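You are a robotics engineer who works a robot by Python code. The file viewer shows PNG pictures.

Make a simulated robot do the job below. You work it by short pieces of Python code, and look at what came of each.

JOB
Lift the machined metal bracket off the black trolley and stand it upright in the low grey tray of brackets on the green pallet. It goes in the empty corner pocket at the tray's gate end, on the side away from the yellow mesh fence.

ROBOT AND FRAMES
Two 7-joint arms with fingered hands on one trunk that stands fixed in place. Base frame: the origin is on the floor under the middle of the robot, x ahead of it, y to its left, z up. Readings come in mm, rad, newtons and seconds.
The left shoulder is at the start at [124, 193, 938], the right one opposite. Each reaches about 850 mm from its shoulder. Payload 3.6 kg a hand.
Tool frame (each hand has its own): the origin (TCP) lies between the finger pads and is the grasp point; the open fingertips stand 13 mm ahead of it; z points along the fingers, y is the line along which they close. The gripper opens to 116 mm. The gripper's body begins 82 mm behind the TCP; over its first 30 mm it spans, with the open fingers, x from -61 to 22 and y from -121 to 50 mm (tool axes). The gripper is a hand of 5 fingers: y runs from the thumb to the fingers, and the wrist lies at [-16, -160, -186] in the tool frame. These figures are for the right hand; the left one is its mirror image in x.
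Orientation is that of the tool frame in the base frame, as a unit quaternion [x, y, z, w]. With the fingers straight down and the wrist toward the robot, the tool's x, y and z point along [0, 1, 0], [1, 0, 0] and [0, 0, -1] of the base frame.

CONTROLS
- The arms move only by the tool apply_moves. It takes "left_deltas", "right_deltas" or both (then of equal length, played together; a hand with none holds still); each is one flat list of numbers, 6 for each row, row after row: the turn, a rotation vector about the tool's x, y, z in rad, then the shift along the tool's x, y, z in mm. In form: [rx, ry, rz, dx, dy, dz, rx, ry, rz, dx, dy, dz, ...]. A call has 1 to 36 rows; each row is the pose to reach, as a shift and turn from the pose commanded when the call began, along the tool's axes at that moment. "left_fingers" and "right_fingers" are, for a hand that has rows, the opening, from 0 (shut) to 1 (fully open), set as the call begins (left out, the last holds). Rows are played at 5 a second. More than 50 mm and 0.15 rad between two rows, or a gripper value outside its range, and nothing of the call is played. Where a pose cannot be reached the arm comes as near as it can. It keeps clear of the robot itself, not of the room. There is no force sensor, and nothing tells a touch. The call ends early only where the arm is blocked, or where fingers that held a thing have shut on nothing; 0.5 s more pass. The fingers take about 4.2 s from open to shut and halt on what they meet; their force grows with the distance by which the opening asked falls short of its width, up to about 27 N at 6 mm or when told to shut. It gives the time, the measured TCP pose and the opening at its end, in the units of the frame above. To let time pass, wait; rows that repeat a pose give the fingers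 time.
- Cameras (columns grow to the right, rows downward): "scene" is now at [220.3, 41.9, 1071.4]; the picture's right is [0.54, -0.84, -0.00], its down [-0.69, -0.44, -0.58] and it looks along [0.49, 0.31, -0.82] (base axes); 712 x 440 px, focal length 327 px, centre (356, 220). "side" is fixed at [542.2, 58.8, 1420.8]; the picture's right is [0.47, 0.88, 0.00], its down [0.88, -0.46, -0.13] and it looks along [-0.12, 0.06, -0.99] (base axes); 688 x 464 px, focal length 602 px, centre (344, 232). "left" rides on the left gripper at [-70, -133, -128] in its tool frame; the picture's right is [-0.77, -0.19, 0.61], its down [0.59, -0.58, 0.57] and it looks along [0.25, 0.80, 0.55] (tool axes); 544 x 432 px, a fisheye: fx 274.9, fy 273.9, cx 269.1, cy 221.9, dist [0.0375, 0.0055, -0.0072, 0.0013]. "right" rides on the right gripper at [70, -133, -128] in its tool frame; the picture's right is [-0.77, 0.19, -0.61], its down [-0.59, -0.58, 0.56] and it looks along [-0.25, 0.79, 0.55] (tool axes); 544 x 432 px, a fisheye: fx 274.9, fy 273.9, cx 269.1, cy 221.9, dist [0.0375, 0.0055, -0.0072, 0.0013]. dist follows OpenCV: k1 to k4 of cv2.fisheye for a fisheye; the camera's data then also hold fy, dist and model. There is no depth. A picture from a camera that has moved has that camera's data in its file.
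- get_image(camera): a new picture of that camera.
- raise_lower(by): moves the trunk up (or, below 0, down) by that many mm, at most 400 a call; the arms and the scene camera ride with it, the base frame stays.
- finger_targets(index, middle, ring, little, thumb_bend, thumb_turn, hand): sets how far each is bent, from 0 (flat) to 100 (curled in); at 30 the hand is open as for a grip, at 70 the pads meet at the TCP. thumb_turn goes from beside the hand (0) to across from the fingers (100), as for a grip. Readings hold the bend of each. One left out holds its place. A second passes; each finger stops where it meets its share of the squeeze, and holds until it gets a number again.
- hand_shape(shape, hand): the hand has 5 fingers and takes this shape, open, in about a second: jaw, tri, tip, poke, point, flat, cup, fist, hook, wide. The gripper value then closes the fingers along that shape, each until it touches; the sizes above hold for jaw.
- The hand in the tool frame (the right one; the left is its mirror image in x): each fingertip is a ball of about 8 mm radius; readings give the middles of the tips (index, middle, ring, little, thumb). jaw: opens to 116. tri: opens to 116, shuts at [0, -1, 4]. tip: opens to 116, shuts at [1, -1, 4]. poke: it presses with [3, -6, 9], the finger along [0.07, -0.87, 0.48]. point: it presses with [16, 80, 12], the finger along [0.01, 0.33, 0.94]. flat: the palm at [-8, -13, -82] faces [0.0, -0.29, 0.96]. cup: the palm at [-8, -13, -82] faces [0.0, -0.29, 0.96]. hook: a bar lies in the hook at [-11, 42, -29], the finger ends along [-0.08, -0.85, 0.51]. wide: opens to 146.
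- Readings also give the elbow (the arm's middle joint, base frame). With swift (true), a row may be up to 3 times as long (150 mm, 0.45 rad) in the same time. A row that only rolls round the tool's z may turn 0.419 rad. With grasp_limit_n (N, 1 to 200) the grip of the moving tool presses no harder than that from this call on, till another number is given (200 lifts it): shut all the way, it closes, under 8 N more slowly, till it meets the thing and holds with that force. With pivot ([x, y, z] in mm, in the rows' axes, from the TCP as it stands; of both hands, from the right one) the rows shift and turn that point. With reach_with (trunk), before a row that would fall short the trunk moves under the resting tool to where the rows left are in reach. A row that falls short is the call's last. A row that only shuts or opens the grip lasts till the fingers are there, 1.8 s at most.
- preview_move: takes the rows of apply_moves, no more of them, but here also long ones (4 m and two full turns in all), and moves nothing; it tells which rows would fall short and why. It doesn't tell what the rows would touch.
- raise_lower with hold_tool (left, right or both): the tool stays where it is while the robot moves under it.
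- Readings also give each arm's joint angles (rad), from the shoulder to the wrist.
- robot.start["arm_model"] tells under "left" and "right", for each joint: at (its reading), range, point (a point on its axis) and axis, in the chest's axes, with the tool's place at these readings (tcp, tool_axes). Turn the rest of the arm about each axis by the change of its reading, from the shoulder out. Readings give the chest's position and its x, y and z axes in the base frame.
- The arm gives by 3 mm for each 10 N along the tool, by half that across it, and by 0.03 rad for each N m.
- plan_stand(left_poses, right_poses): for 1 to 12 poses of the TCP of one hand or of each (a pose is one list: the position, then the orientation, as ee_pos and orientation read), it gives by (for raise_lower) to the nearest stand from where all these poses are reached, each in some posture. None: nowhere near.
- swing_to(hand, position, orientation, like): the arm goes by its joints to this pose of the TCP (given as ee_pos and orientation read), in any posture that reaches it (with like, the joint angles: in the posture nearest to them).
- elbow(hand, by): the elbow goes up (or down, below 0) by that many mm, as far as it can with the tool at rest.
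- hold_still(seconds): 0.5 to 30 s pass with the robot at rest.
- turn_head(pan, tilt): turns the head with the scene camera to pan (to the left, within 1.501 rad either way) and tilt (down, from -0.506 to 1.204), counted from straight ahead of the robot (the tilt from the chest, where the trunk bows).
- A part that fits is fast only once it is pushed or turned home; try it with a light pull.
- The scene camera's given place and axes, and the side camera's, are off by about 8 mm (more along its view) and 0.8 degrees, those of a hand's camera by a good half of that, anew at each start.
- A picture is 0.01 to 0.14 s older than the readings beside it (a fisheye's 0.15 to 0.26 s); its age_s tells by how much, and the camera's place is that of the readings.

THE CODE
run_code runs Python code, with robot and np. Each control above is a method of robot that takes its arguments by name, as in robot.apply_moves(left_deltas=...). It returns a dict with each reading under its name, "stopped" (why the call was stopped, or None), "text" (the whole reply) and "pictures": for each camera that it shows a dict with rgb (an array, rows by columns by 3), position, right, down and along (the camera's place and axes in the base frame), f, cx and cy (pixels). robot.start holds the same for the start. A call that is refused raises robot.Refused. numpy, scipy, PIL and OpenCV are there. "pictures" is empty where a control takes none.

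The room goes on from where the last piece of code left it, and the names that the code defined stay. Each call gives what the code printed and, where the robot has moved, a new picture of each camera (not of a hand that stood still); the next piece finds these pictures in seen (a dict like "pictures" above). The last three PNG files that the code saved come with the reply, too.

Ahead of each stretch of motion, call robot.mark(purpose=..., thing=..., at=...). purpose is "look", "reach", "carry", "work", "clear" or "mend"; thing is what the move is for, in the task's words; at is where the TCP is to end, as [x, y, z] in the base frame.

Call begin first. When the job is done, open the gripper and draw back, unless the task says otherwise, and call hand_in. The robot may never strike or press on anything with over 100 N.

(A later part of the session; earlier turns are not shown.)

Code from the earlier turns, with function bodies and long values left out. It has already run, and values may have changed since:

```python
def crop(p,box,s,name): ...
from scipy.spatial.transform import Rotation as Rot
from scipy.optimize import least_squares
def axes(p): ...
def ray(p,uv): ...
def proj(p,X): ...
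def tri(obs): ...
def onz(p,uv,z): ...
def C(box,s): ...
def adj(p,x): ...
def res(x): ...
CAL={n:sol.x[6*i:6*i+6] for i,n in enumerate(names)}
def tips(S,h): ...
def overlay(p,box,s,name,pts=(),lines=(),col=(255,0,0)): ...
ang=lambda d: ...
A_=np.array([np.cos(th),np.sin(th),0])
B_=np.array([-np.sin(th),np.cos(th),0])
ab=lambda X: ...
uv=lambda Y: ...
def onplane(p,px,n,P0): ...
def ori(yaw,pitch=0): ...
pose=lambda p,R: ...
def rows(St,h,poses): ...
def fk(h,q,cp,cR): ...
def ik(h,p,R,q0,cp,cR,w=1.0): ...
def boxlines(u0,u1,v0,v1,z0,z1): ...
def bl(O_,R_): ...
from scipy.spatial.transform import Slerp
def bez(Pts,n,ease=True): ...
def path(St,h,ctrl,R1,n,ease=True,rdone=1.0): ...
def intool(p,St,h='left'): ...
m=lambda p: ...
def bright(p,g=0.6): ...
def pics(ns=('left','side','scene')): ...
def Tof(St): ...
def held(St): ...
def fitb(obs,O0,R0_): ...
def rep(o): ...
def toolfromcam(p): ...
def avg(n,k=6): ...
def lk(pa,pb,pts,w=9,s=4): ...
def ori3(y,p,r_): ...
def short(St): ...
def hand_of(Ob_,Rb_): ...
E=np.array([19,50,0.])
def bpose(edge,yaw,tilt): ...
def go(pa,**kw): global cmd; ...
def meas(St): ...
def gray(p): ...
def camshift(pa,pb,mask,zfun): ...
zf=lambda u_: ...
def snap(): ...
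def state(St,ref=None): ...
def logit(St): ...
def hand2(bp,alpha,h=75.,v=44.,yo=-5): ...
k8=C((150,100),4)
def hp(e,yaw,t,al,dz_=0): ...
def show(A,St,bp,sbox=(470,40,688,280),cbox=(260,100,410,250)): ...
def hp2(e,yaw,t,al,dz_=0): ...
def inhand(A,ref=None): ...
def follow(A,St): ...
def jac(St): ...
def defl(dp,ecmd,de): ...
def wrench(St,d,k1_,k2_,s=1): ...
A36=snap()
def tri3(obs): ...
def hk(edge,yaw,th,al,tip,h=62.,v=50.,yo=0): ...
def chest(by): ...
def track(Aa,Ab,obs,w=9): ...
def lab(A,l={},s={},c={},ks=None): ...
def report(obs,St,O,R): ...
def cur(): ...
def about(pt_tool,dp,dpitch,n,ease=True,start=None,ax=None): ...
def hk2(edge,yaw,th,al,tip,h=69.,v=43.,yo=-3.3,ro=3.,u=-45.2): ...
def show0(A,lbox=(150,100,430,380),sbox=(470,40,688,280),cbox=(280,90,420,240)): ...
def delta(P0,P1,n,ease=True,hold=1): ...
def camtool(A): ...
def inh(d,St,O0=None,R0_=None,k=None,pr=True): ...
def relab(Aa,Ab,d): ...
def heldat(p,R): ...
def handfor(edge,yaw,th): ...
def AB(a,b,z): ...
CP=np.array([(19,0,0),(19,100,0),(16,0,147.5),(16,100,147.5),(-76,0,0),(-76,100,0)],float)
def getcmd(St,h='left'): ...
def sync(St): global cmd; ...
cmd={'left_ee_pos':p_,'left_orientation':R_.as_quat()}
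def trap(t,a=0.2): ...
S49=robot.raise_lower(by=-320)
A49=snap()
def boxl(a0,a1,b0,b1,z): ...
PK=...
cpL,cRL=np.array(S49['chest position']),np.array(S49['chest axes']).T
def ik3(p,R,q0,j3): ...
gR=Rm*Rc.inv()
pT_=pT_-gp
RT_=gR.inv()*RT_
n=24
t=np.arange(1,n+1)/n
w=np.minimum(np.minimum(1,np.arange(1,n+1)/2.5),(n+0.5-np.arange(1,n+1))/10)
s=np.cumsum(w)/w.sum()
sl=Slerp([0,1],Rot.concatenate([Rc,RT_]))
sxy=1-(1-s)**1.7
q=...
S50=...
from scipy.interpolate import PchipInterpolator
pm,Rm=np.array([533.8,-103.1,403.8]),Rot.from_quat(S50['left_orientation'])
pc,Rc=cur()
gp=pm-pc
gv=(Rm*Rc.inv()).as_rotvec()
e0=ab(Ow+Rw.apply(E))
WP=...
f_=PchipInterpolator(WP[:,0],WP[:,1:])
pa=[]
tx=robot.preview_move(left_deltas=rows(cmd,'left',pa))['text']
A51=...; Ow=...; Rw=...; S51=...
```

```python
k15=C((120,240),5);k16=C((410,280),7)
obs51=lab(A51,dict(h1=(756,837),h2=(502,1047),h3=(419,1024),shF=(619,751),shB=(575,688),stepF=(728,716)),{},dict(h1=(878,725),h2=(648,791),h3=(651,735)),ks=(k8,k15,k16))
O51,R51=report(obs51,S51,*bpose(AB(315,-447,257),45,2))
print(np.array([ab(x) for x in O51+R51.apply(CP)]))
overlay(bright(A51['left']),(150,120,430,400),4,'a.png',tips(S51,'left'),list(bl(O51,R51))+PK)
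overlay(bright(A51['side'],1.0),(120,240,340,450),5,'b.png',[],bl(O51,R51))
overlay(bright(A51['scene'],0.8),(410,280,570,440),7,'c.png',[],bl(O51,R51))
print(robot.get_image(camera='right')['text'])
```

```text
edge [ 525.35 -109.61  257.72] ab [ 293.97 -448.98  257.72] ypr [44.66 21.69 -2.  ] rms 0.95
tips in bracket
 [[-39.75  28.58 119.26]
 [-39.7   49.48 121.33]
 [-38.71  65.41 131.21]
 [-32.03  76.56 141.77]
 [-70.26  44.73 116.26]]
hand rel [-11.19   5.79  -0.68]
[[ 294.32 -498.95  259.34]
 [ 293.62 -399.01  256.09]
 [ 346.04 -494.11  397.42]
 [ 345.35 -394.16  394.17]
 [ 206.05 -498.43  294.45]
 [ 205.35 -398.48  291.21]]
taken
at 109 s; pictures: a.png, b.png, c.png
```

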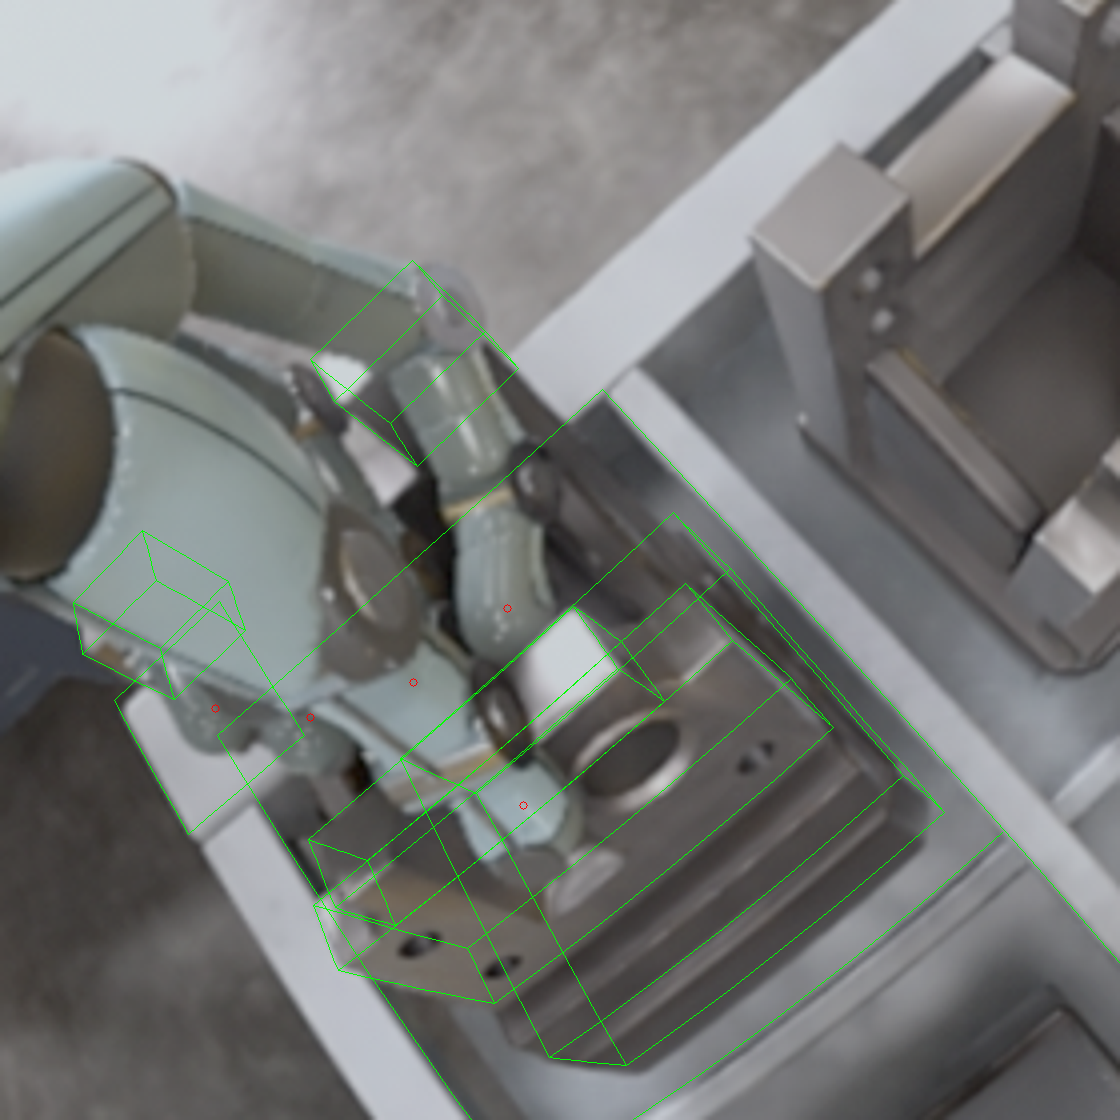

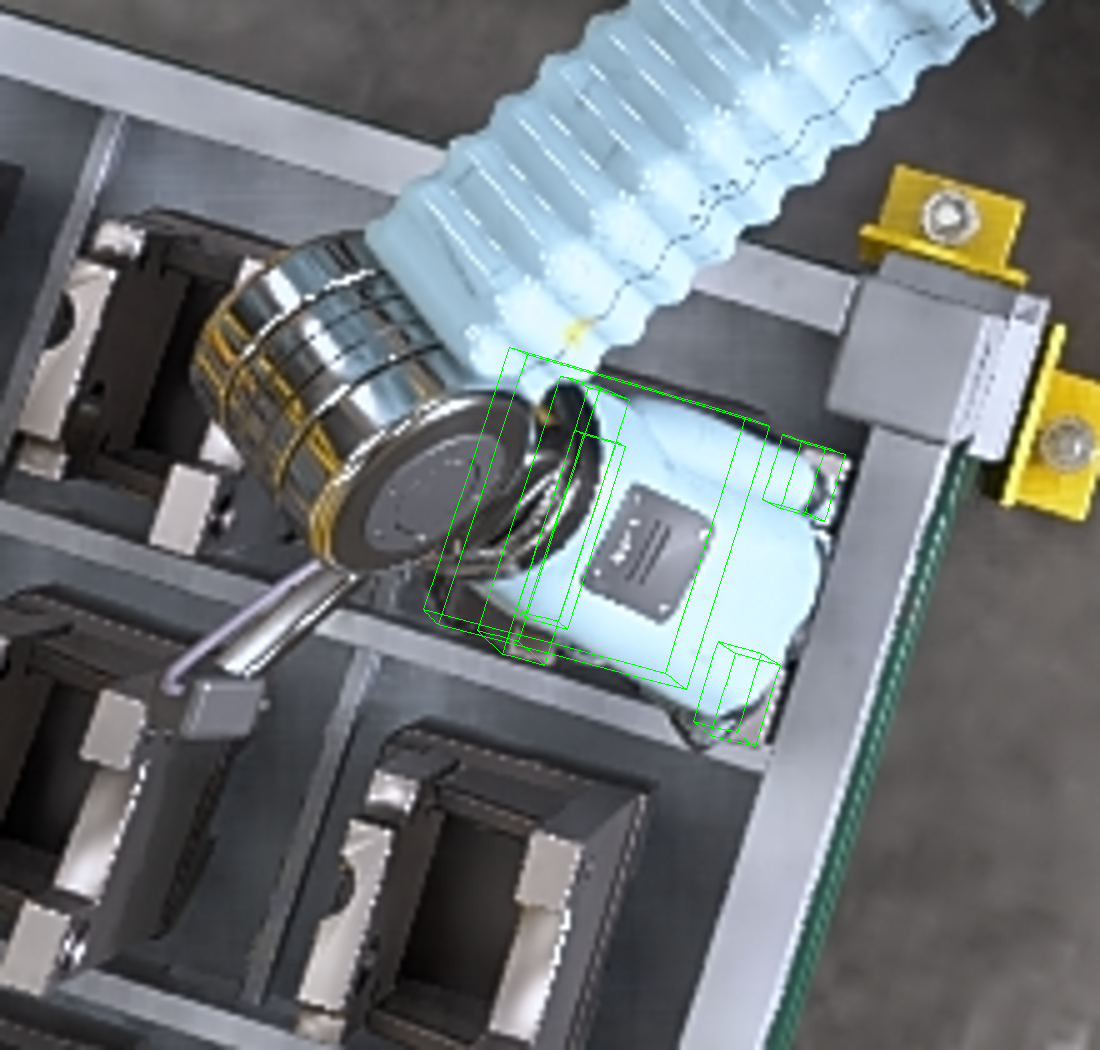

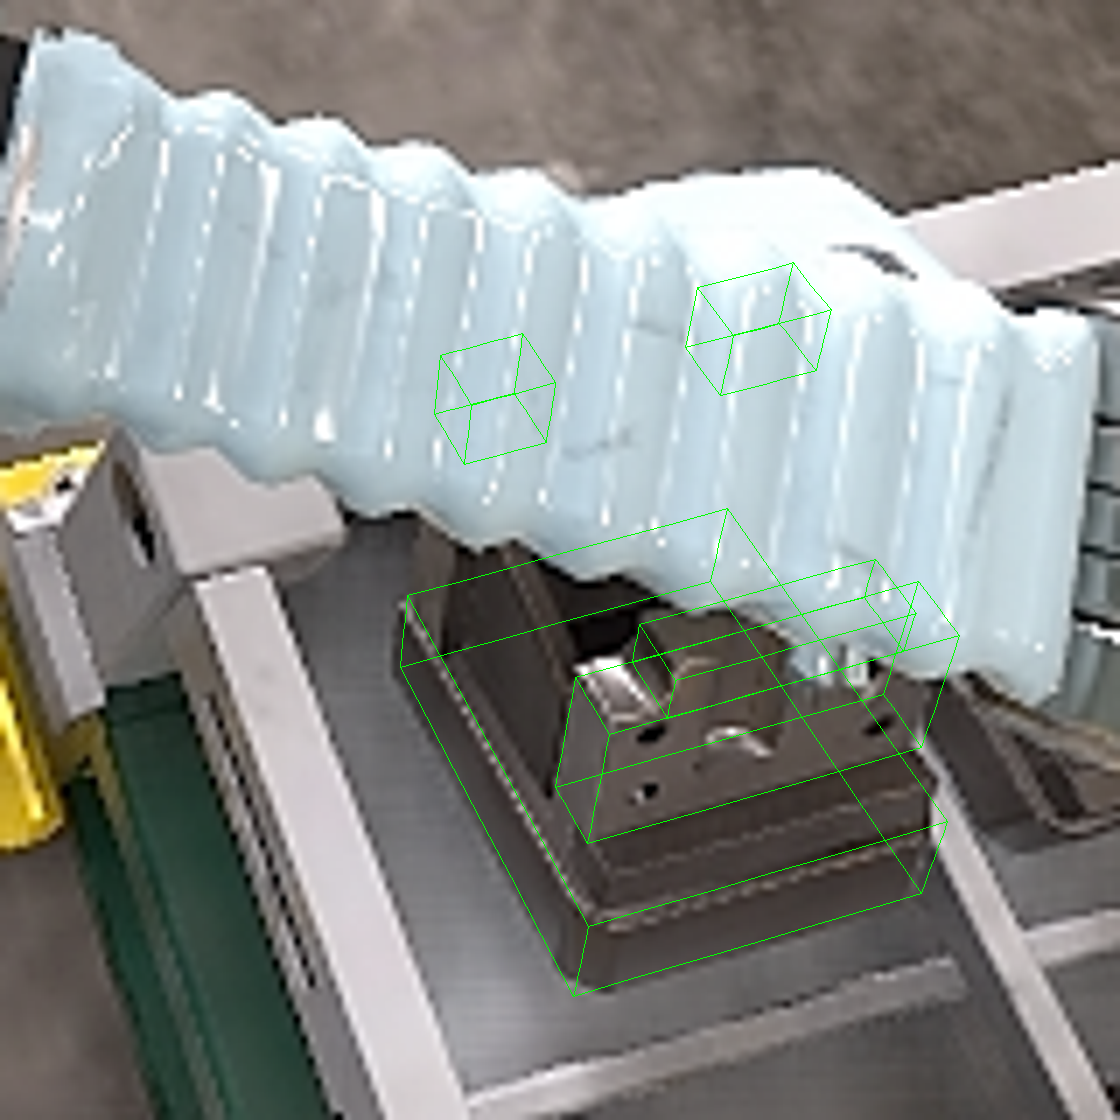

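```python
print(S51['text'])
g=robot.get_image(camera='left');print(toolfromcam(g['pictures']['left']))
print(robot.preview_move(left_deltas=[0,0,0,0,0,0])['text'])
print(cur()[0]+cur()[1].apply(S51['left_fingertips']))
crop(bright(g['pictures']['left']),(150,120,430,400),4,'a.png')
```

```text
time: 104.4
left_ee_pos: [528.1, -119.9, 387.7]
left_orientation: [0.458, 0.856, -0.231, -0.057]
left_gripper_width: 20.3
left_shape: fingers
left_bend: [74.0, 76.0, 78.0, 77.0, 48.0, 100.0]
left_fingertips: [[-9.0, -4.2, -0.3], [11.5, -8.4, -2.2], [27.2, -11.5, -12.0], [39.3, -8.2, -23.1], [1.0, -36.8, 5.9]]
left_joint angles: [1.136, 0.161, -1.07, 1.445, 0.251, -1.642, 1.934]
left_elbow: [366.4, 159.2, 632.6]
right_ee_pos: [456.3, -414.6, 562.2]
right_orientation: [0.707, 0.707, -0.003, -0.001]
right_gripper_width: 115.9
right_shape: jaw
right_bend: [30.0, 30.0, 30.0, 30.0, 30.0, 98.0]
right_fingertips: [[8.5, 65.9, 5.0], [-9.9, 66.3, 5.3], [-27.6, 65.6, -0.6], [-43.5, 66.2, -20.1], [0.1, -66.6, 4.8]]
right_joint angles: [-0.421, 0.97, 0.585, 2.251, 0.918, -0.709, 0.276]
right_elbow: [11.1, -452.2, 775.4]
left joints allow a turn about the tool's z of: [2.094, -0.698]
trunk travel left (down, up): [-77.0, 686.0]
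chest position: [132.4, -0.3, 883.3]
chest axes: [[0.8962, -0.0003, -0.4436], [0.0004, 1.0, 0.0002], [0.4436, -0.0004, 0.8962]]
head pan, tilt: [0.567, 0.956]
(array([ 529.86, -119.93,  390.1 ]), array([31.82, 26.81, -7.56]))
every row is in reach
left fingertips at the last pose, as now bent (base frame): [[527.0, -119.0, 369.0], [514.0, -105.0, 370.0], [504.0, -92.0, 382.0], [504.0, -75.0, 384.0], [496.0, -131.0, 375.0]]
[[ 528.45 -118.76  366.79]
 [ 514.12 -103.47  368.34]
 [ 505.73  -89.09  376.99]
 [ 504.68  -74.13  384.45]
 [ 495.95 -128.37  374.05]]
at 112 s; pictures: scene, side, a.png
```

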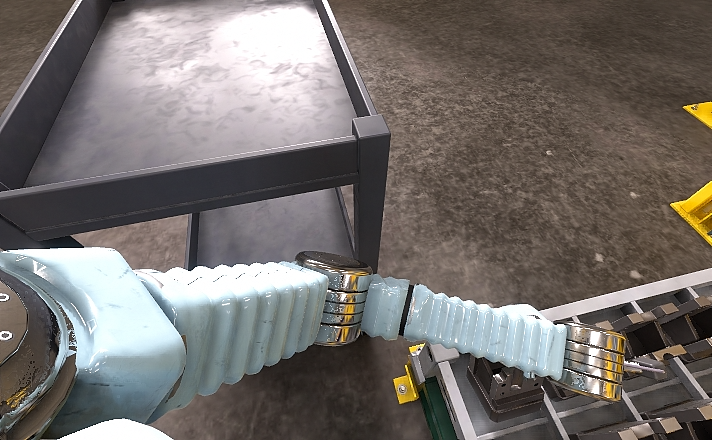

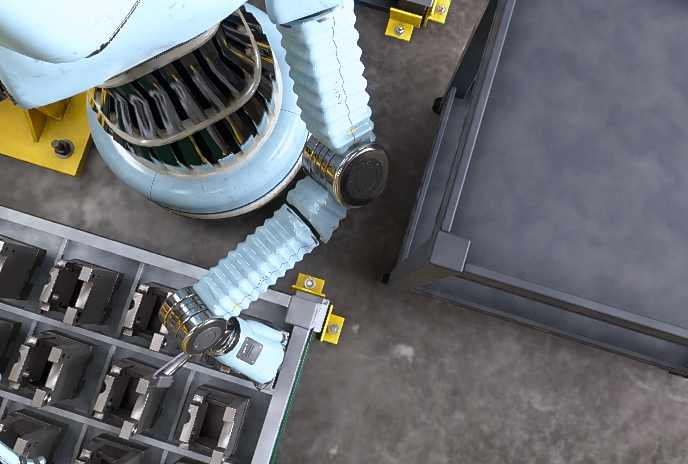

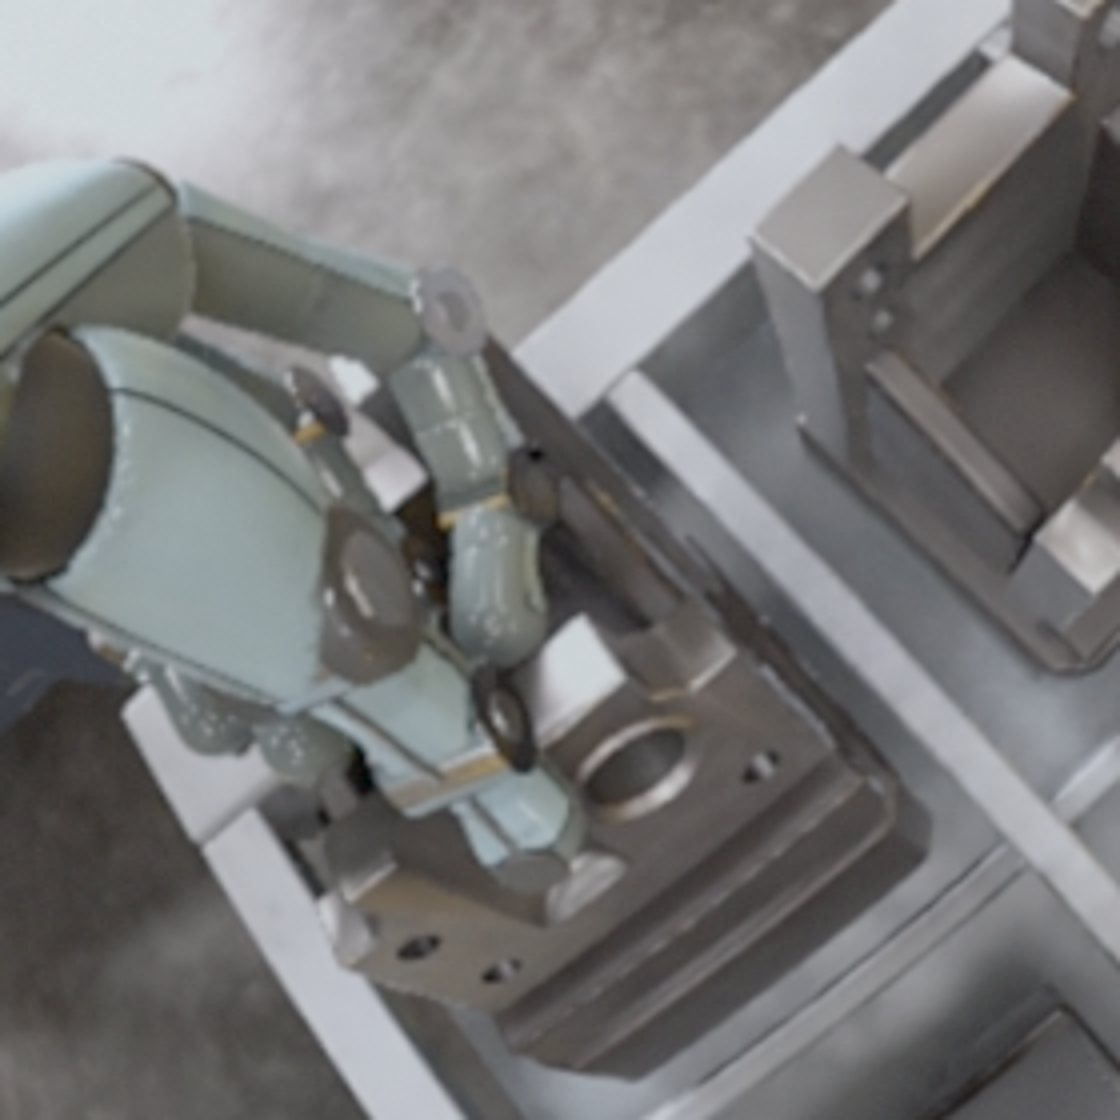

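```python
k17=C((150,120),4);pl=adj(g['pictures']['left'],CAL['left'])
ob=[(pl,k,k17(*px)) for k,px in dict(h1=(762,768),h2=(502,971),h3=(419,946),shF=(626,677),shB=(582,614),stepF=(735,650)).items()]
O52,R52,e=fitb(ob,O51,R51);print(ab(O52+R52.apply(E)),R52.as_euler('ZYX',degrees=True),e)
g=robot.get_image(camera='left');pm,em=toolfromcam(g['pictures']['left']);Rm=ori3(*em);print(pm,em)
pc,Rc=cur();gp=pm-pc;ed=AB(294,-449,257.7);n=16;t=np.arange(1,n+1)/n
def arc(tot,rot):
    o=[];th0=pm+Rm.apply([1,-36.8,5.9])
    for k in trap(t,0.3):
        Rk=Rot.from_rotvec(-B_*np.radians(rot)*k);thb=ed+Rot.from_rotvec(-B_*np.radians(tot)*k).apply(th0-ed)
        o.append((thb+Rk.apply(pm-th0)-gp+2*k*(A_+B_),Rk*Rc))
    return o
pa=arc(20.5,20.5);tx=robot.preview_move(left_deltas=rows(cmd,'left',pa))['text'];print(tx[:500])
q=np.array(S51['left_joint angles'])
for p,R in pa[3::4]: q,e=ik('left',p,R,q,cpL,cRL)
print(pa[-1][0],q,e,'camera',ab(pa[-1][0]+pa[-1][1].apply([-70,-133,-128])))
if tx.startswith('every row is in reach') and np.linalg.norm(pm-[529,-120,389])<5:
    robot.mark(purpose='carry',thing='machined metal bracket',at=[float(x) for x in pa[-1][0]+gp])
    S53=go(pa+[pa[-1]])
    if S53['stopped']: sync(S53)
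    meas(S53);A53=snap();print(S53['chest position'],S53['chest axes'][0])
    show0(A53,lbox=(150,120,430,400),sbox=(120,240,340,450),cbox=(410,280,570,440))
```

```text
[ 289.87 -448.59  254.84] [43.27 23.85 -1.62] 0.45323855673145913
[ 529.67 -119.97  390.19] [31.77 26.88 -7.6 ]
every row is in reach
left fingertips at the last pose, as now bent (base frame): [[494.0, -150.0, 358.0], [481.0, -136.0, 358.0], [467.0, -127.0, 370.0], [467.0, -110.0, 377.0], [463.0, -162.0, 352.0]]
[ 493.83 -139.26  354.  ] [ 1.13 -0.12 -1.36  1.11 -0.05 -1.76  2.12] 0.0008827498730345003 camera [ 118.7  -488.63  494.94]
{'time': 119.7, 'stopped': None, 'left_ee_pos': [494.7, -151.3, 376.5], 'left_gripper_width': 19.7, 'left_shape': 'fingers', 'left_bend': [75.0, 76.0, 80.0, 77.0, 48.0, 100.0]} [33.72  5.42 -2.51]
[[-8.8, -4.3, -1.4], [10.8, -9.1, -3.2], [26.3, -16.3, -15.6], [38.5, -8.7, -22.6], [-0.8, -37.8, 6.5]]
cmd [ 493.83 -139.26  354.  ] [33.54  4.97 -1.61]
measured [ 494.5  -152.05  376.91] [33.73  5.49 -2.5 ] give [  0.67 -12.79  22.91] [ 0.19  0.52 -0.89]
[132.6, -1.0, 885.6] [0.8971, 0.0003, -0.4418]
at 121 s; pictures: scene, left, side, a.png, b.png, c.png
```

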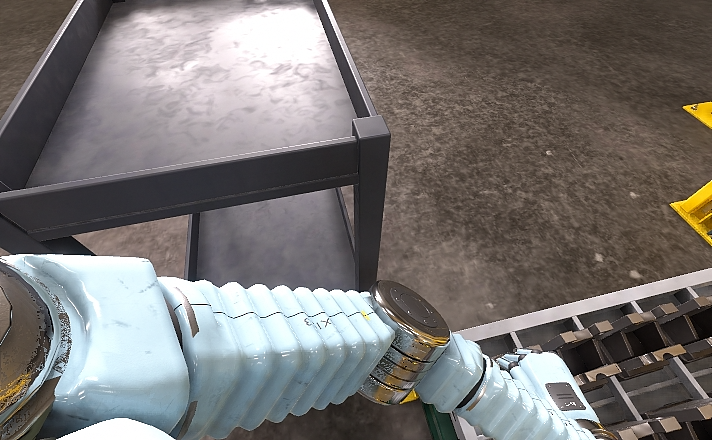

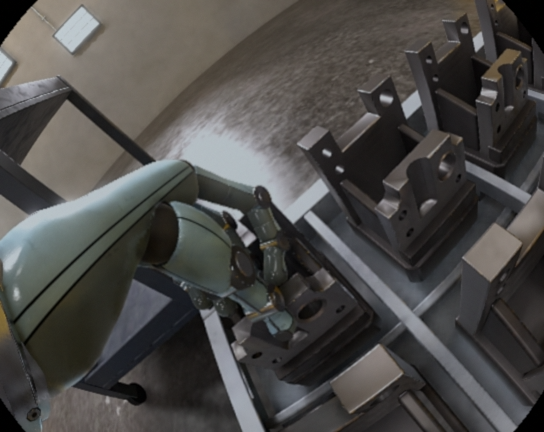

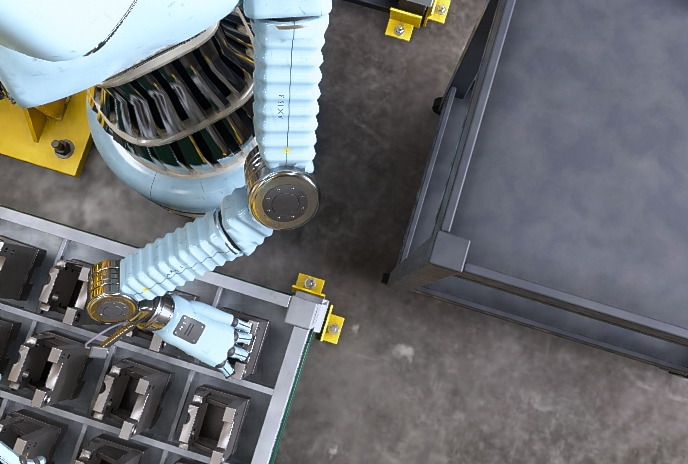

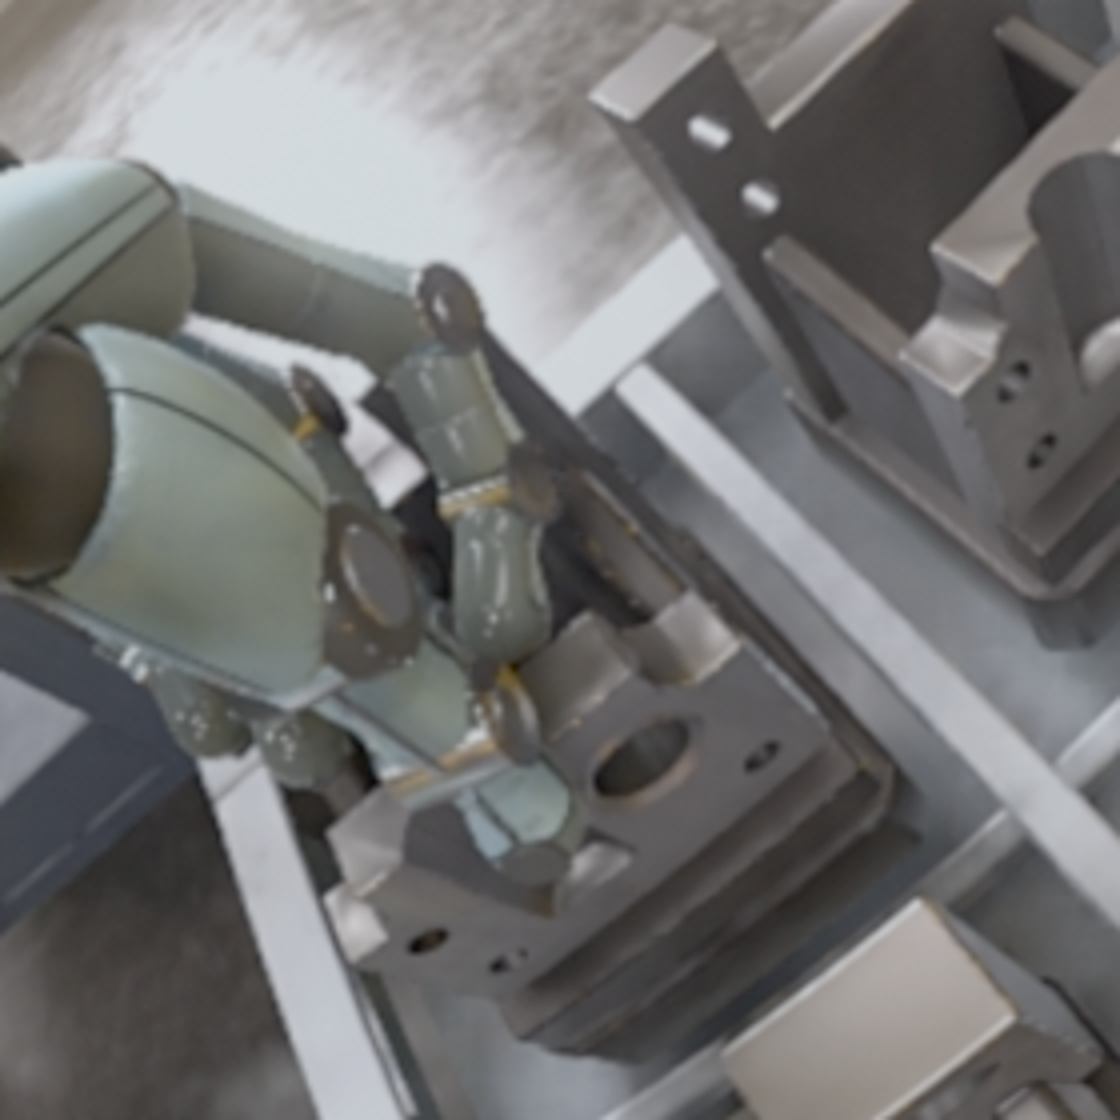

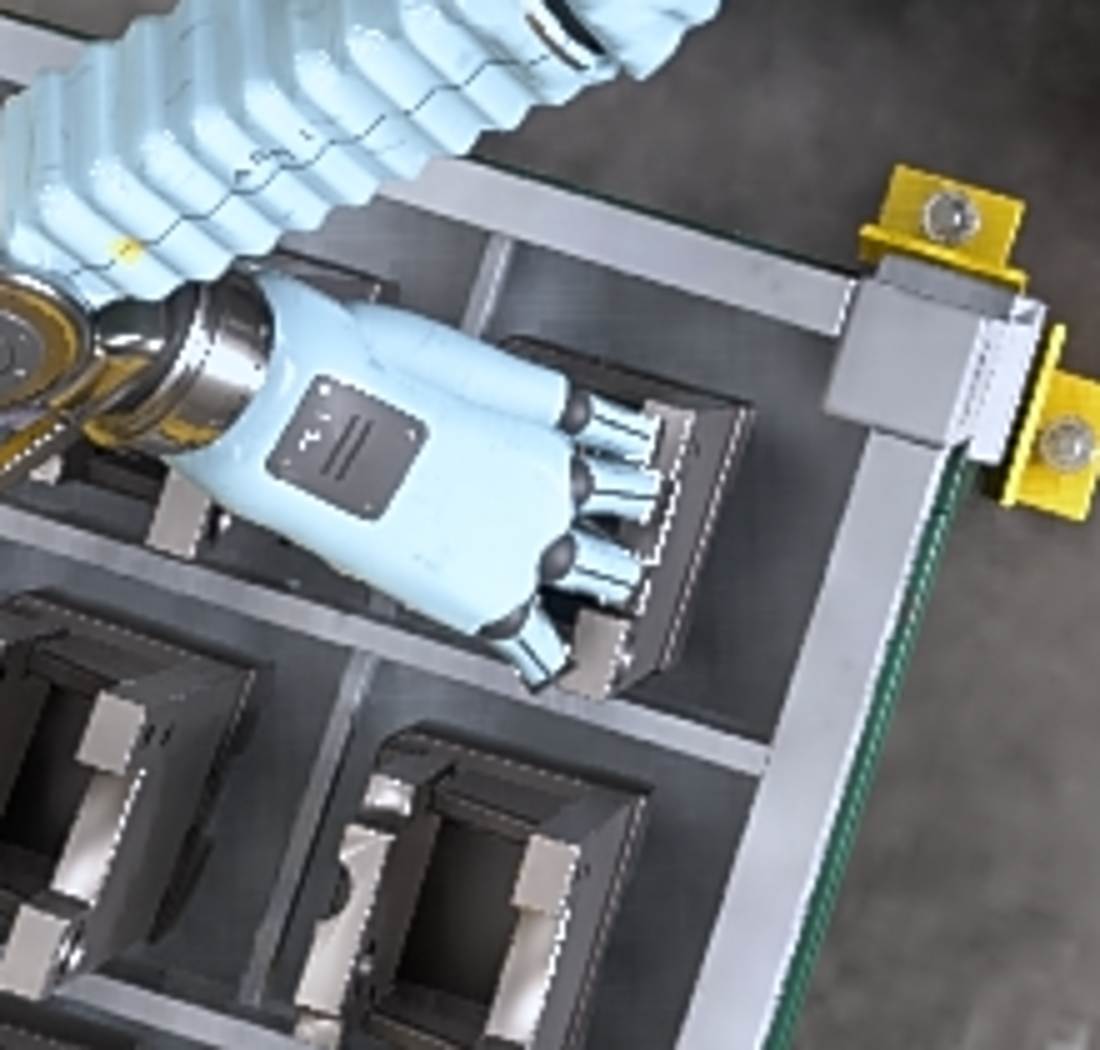

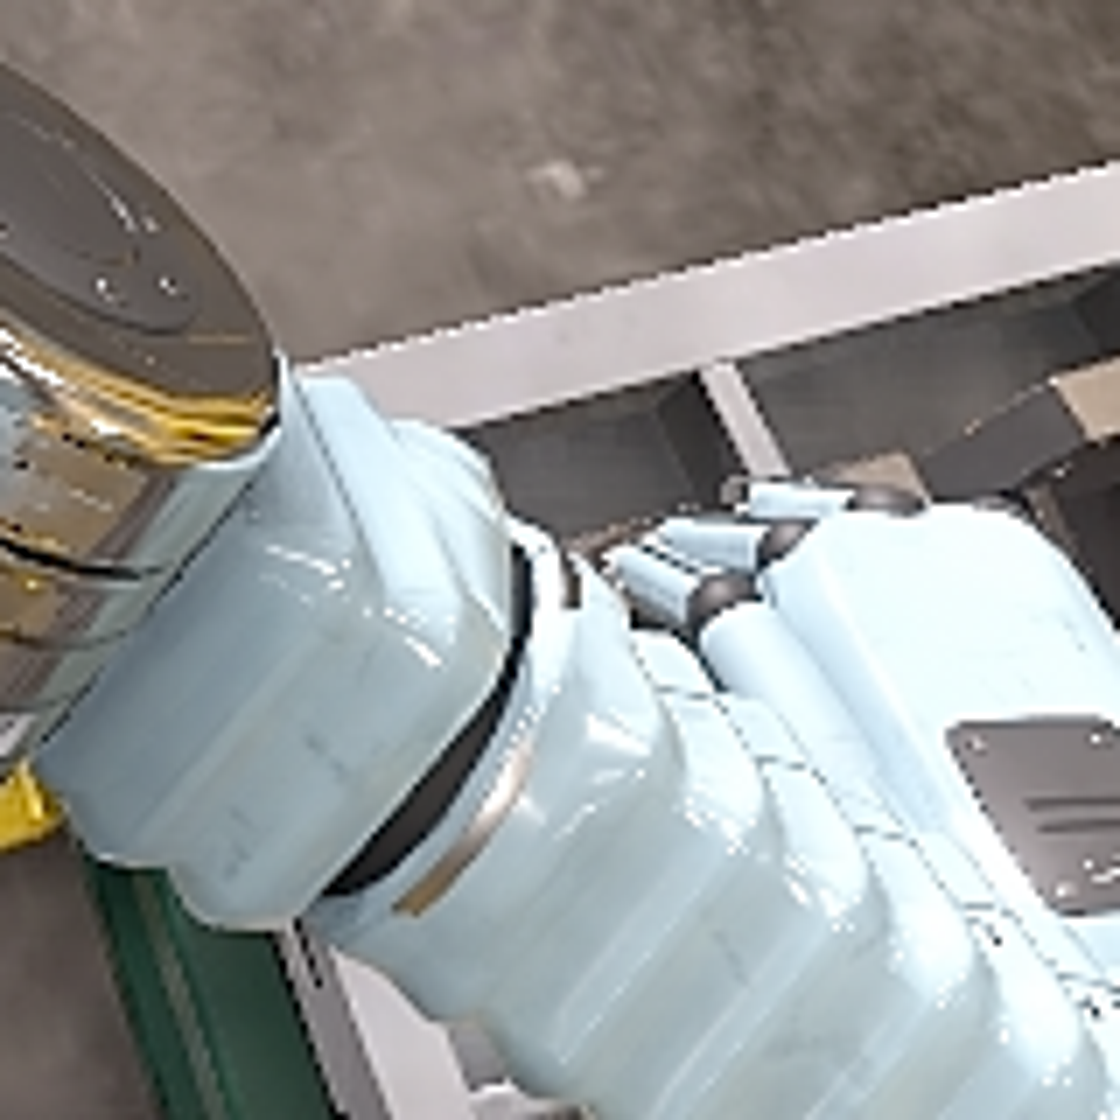

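```python
obs53=lab(A53,dict(h1=(762,756),h2=(508,962),h3=(428,940),shF=(636,671),shB=(592,612),stepF=(740,642)),dict(smBO=(695,412),smFO=(645,400),bigBO=(605,698),bigBI=(627,618),bigFI=(578,608)),{},ks=(k17,k15,k16))
O53,R53=report(obs53,S53,*bpose(AB(296,-447,257),45,0))
print(np.array([ab(x) for x in O53+R53.apply(CP)]))
overlay(bright(A53['side'],1.0),(120,240,340,450),5,'b.png',[],list(bl(O53,R53))+PK)
pc,Rc=cur()
pa1=[(pc+np.array([0,0,dz])-da*A_+np.array([0,-dy,0]),Rot.from_rotvec(B_*np.radians(dp))*Rc) for dz,da,dy,dp in ((7,0,0,0),(22,1,2,.5),(42,2,4,2),(60,2,4,4),(70,2,4,5))]
print(robot.preview_move(left_deltas=rows(cmd,'left',pa1))['text'][:40])
c2={'left_ee_pos':pa1[-1][0],'left_orientation':pa1[-1][1].as_quat()}
pa2=path(c2,'left',[pa1[-1][0]+[0,0,70],[470,-100,560]],ori3(15,15,0),12)
print(robot.preview_move(left_deltas=rows(cmd,'left',pa1+pa2))['text'][:40])
q=np.array(S53['left_joint angles'])
for i,(p,R) in enumerate(pa1+pa2):
    q,e=ik('left',p,R,q,cpL,cRL)
    if i%2==0: print(p,q,ab(fk('left',q,cpL,cRL)[2][3]))
```

```text
edge [ 524.36 -105.06  252.61] ab [ 296.49 -445.07  252.61] ypr [45.14 -0.25 -0.17] rms 0.54
tips in bracket
 [[-39.92  30.29 126.27]
 [-40.62  50.48 127.72]
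 [-43.33  67.36 140.12]
 [-32.82  77.97 145.81]
 [-71.88  44.55 121.4 ]]
hand rel [-11.4    5.69  -2.39]
[[ 296.61 -495.07  252.76]
 [ 296.37 -395.07  252.46]
 [ 292.98 -494.64  400.24]
 [ 292.74 -394.64  399.95]
 [ 201.61 -495.29  252.35]
 [ 201.37 -395.29  252.06]]
every row is in reach
left fingertips at
every row is in reach
left fingertips at
[ 493.83 -139.26  361.  ] [ 1.24 -0.09 -1.47  1.15  0.13 -1.78  2.22] [ 304.5  -198.13  647.25]
[ 492.41 -144.68  396.  ] [ 1.27 -0.05 -1.42  1.29  0.17 -1.87  2.2 ] [ 319.69 -202.25  654.61]
[ 492.41 -144.68  424.  ] [ 1.29 -0.   -1.36  1.42  0.21 -1.93  2.17] [ 336.41 -202.44  660.04]
[ 492.11 -144.06  440.37] [ 1.32  0.02 -1.34  1.49  0.23 -1.96  2.14] [ 345.56 -203.85  664.87]
[ 490.33 -140.53  466.28] [ 1.34  0.07 -1.32  1.6   0.27 -2.01  2.09] [ 360.38 -204.99  672.64]
[ 486.29 -132.47  496.07] [ 1.49  0.15 -1.38  1.73  0.48 -2.01  2.17] [ 391.78 -221.49  711.1 ]
[ 480.41 -120.75  524.3 ] [ 1.59  0.22 -1.4   1.87  0.61 -2.01  2.2 ] [ 415.67 -226.73  740.62]
[ 474.28 -108.54  546.68] [ 1.64  0.29 -1.39  1.98  0.7  -2.01  2.2 ] [ 433.61 -225.96  761.49]
[ 470. -100.  560.] [ 1.67  0.33 -1.38  2.04  0.74 -2.01  2.2 ] [ 444.2  -223.6   773.05]
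at 124 s; pictures: scene, side, b.png
```

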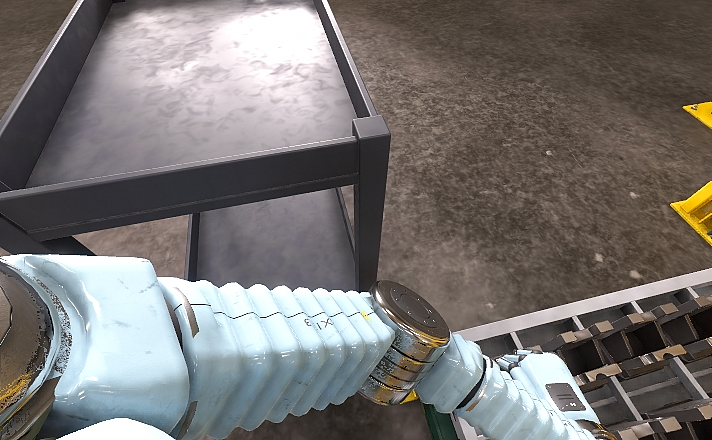

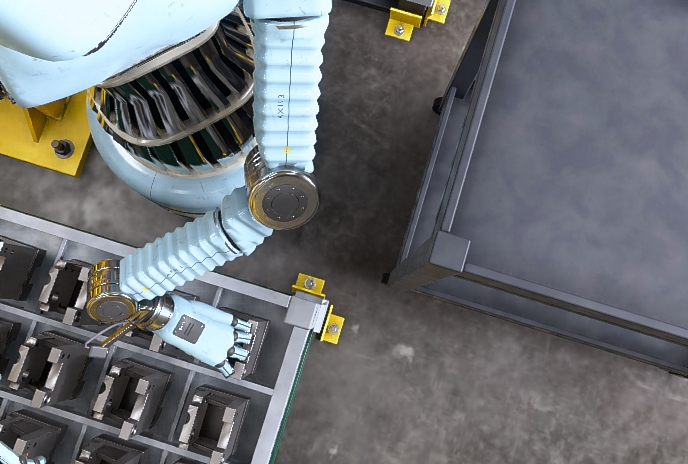

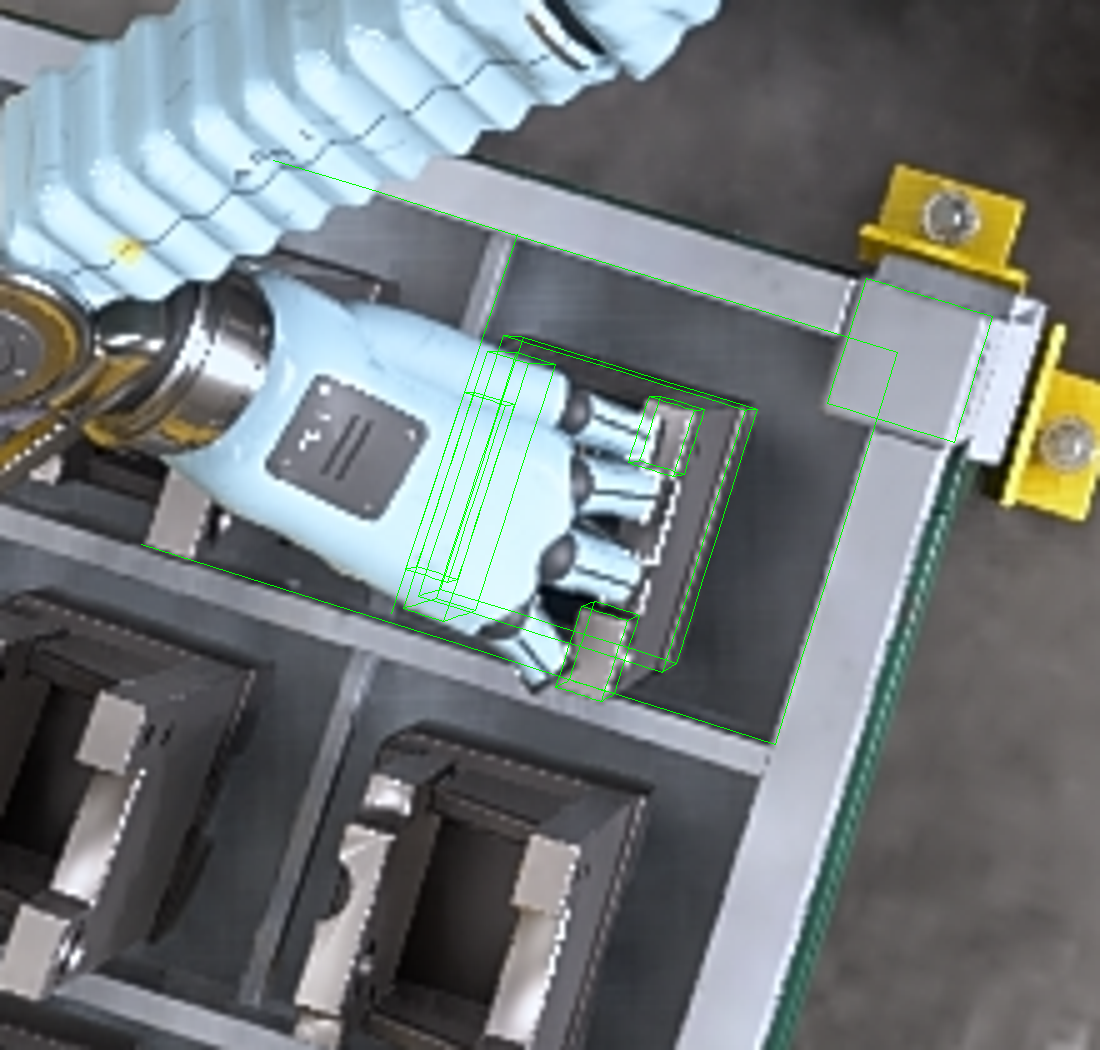

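```python
pa1=[(pc+np.array([0,0,dz])-da*A_+np.array([0,-dy,0]),Rot.from_rotvec(B_*np.radians(dp))*Rc) for dz,da,dy,dp in ((10,1,0,0),(28,3,2,.5),(50,4,4,1.5),(70,4,4,3),(84,4,4,4.5),(90,4,4,5))]
tx=robot.preview_move(left_deltas=rows(cmd,'left',pa1))['text'];print(tx[:40])
if tx.startswith('every row is in reach'):
    robot.mark(purpose='clear',thing='machined metal bracket',at=[float(x) for x in pa1[-1][0]+[0,0,200]])
    S54=go(pa1,left_fingers=1.0)
    if not S54['stopped'] and S54['left_ee_pos'][2]>435:
        S55=robot.raise_lower(by=200);print(S55['text'])
        A55=snap();crop(bright(A55['side'],1.0),(120,240,340,450),5,'b.png')
```

```text
every row is in reach
left fingertips at
{'time': 129.3, 'stopped': None, 'left_ee_pos': [492.5, -147.9, 445.4], 'left_gripper_width': 106.9, 'left_shape': 'jaw', 'left_bend': [30.0, 30.0, 30.0, 31.0, 36.0, 98.0]} [33.78  9.99 -3.  ]
[[-9.2, 66.2, 5.4], [10.1, 65.5, 3.6], [28.5, 66.5, -0.1], [44.0, 65.4, -19.0], [-0.7, -67.1, 4.1]]
cmd [ 491.   -146.09  444.  ] [33.41  9.87 -2.62]
time: 132.4
left_ee_pos: [491.9, -147.4, 643.5]
left_orientation: [0.468, 0.879, -0.089, -0.02]
left_gripper_width: 106.9
left_shape: jaw
left_bend: [30.0, 30.0, 30.0, 31.0, 36.0, 98.0]
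left_fingertips: [[-9.2, 66.2, 5.4], [10.1, 65.5, 3.6], [28.5, 66.5, -0.1], [44.0, 65.4, -19.0], [-0.7, -67.1, 4.1]]
left_joint angles: [0.862, -0.211, -0.941, 1.183, -0.239, -1.763, 1.719]
left_elbow: [258.5, 70.7, 848.6]
right_ee_pos: [458.3, -414.0, 762.9]
right_orientation: [0.707, 0.707, -0.001, -0.002]
right_gripper_width: 115.9
right_shape: jaw
right_bend: [30.0, 30.0, 30.0, 30.0, 30.0, 98.0]
right_fingertips: [[8.5, 65.9, 5.0], [-9.9, 66.3, 5.3], [-27.6, 65.6, -0.6], [-43.5, 66.2, -20.1], [0.1, -66.6, 4.8]]
right_joint angles: [-0.272, 1.061, 0.304, 2.075, 0.876, -0.817, 0.311]
right_elbow: [7.3, -470.1, 947.8]
trunk travel left (down, up): [-277.0, 486.0]
chest position: [55.8, -0.0, 1084.8]
chest axes: [[0.983, 0.0001, -0.1838], [0.0, 1.0, 0.0004], [0.1838, -0.0004, 0.983]]
head pan, tilt: [0.567, 0.956]
at 134 s; pictures: scene, right, left, side, b.png
```

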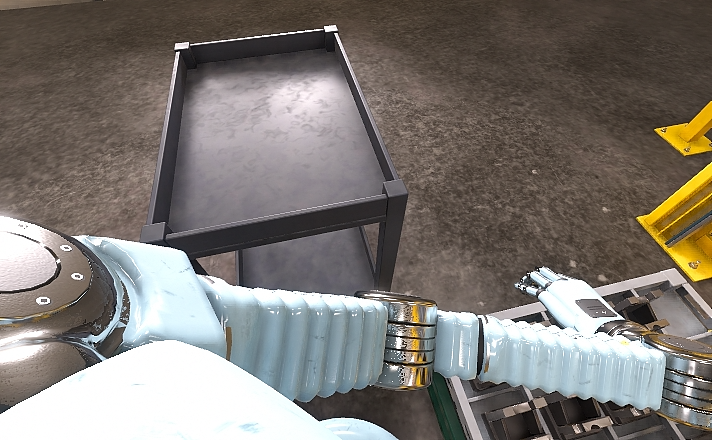

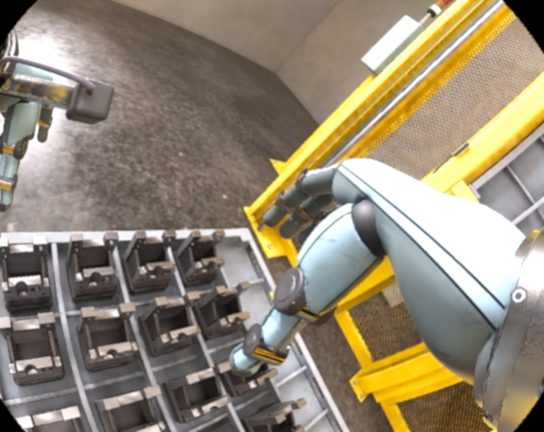

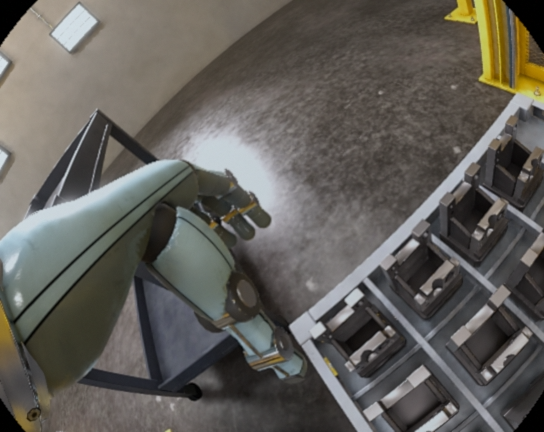

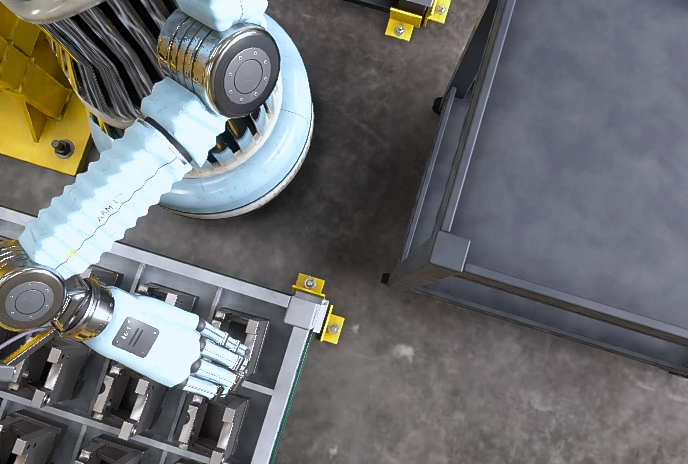

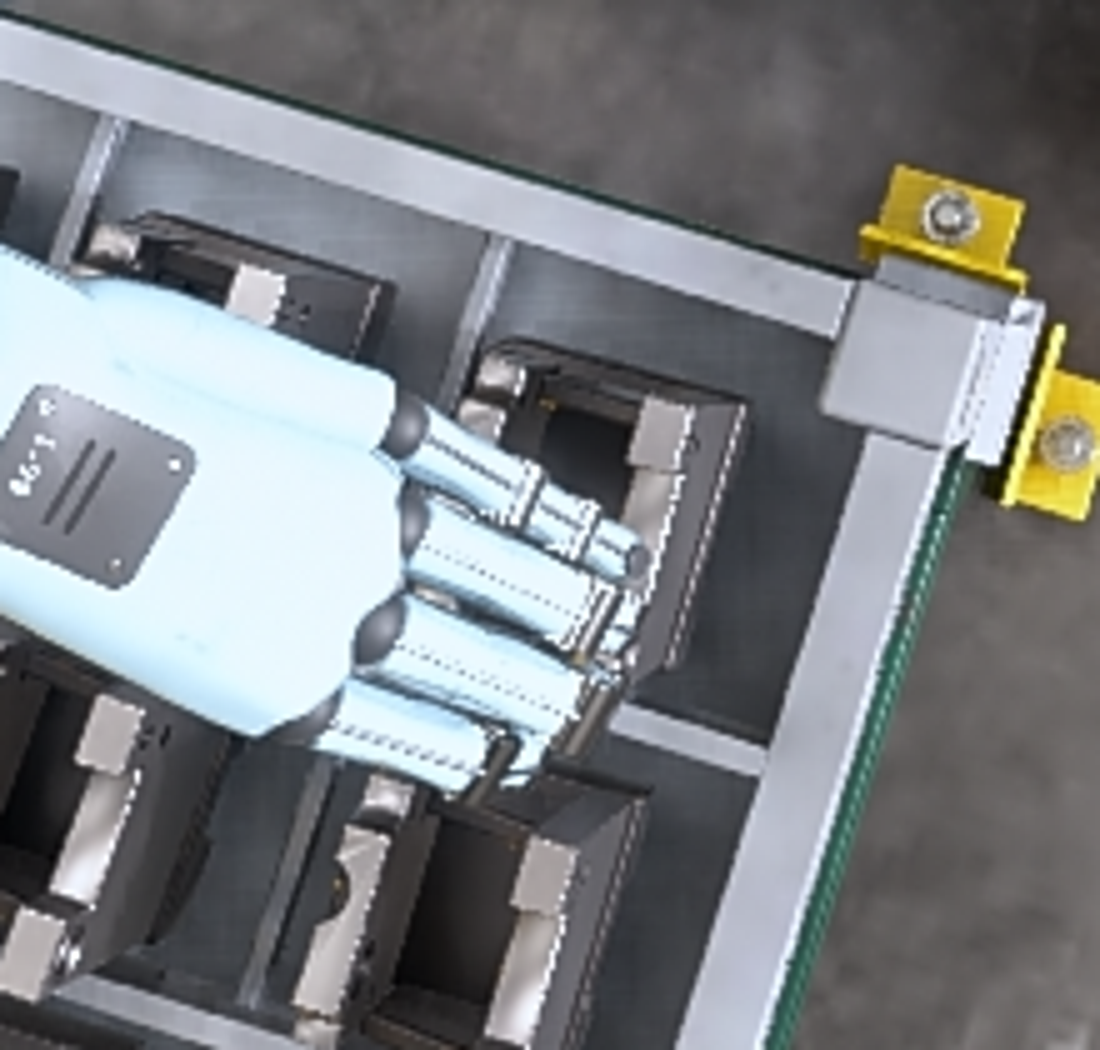

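```python
overlay(bright(A55['left'],0.8),(280,240,440,400),7,'a.png',[],list(bl(O53,R53)))
crop(avg('right',4),(0,200,160,400),6,'r.png')
s0=dict(A36['side']);s1=A55['side']
P_={'tray post':(287,321),'tray post 2':(311,329),'divider':(220,288),'gate rail/divider':(274,392),'neighbour ear':(229,420),'floor clamp':(309,283),'trolley post':(438,233),'trolley post 2':(463,271)}
for (k,v),d in zip(P_.items(),lk(s0,s1,np.array(list(P_.values()),np.float32),11)): print(k,d.round(2))
```

```text
tray post [-1.42  0.69]
tray post 2 [-0.84  0.96]
divider [-0.77  0.84]
gate rail/divider [-0.69  1.23]
neighbour ear [-1.03  1.18]
floor clamp [ 0.22 -0.01]
trolley post [-0.01 -0.16]
trolley post 2 [ 0.06 -0.15]
at 136 s; pictures: a.png, r.png
```

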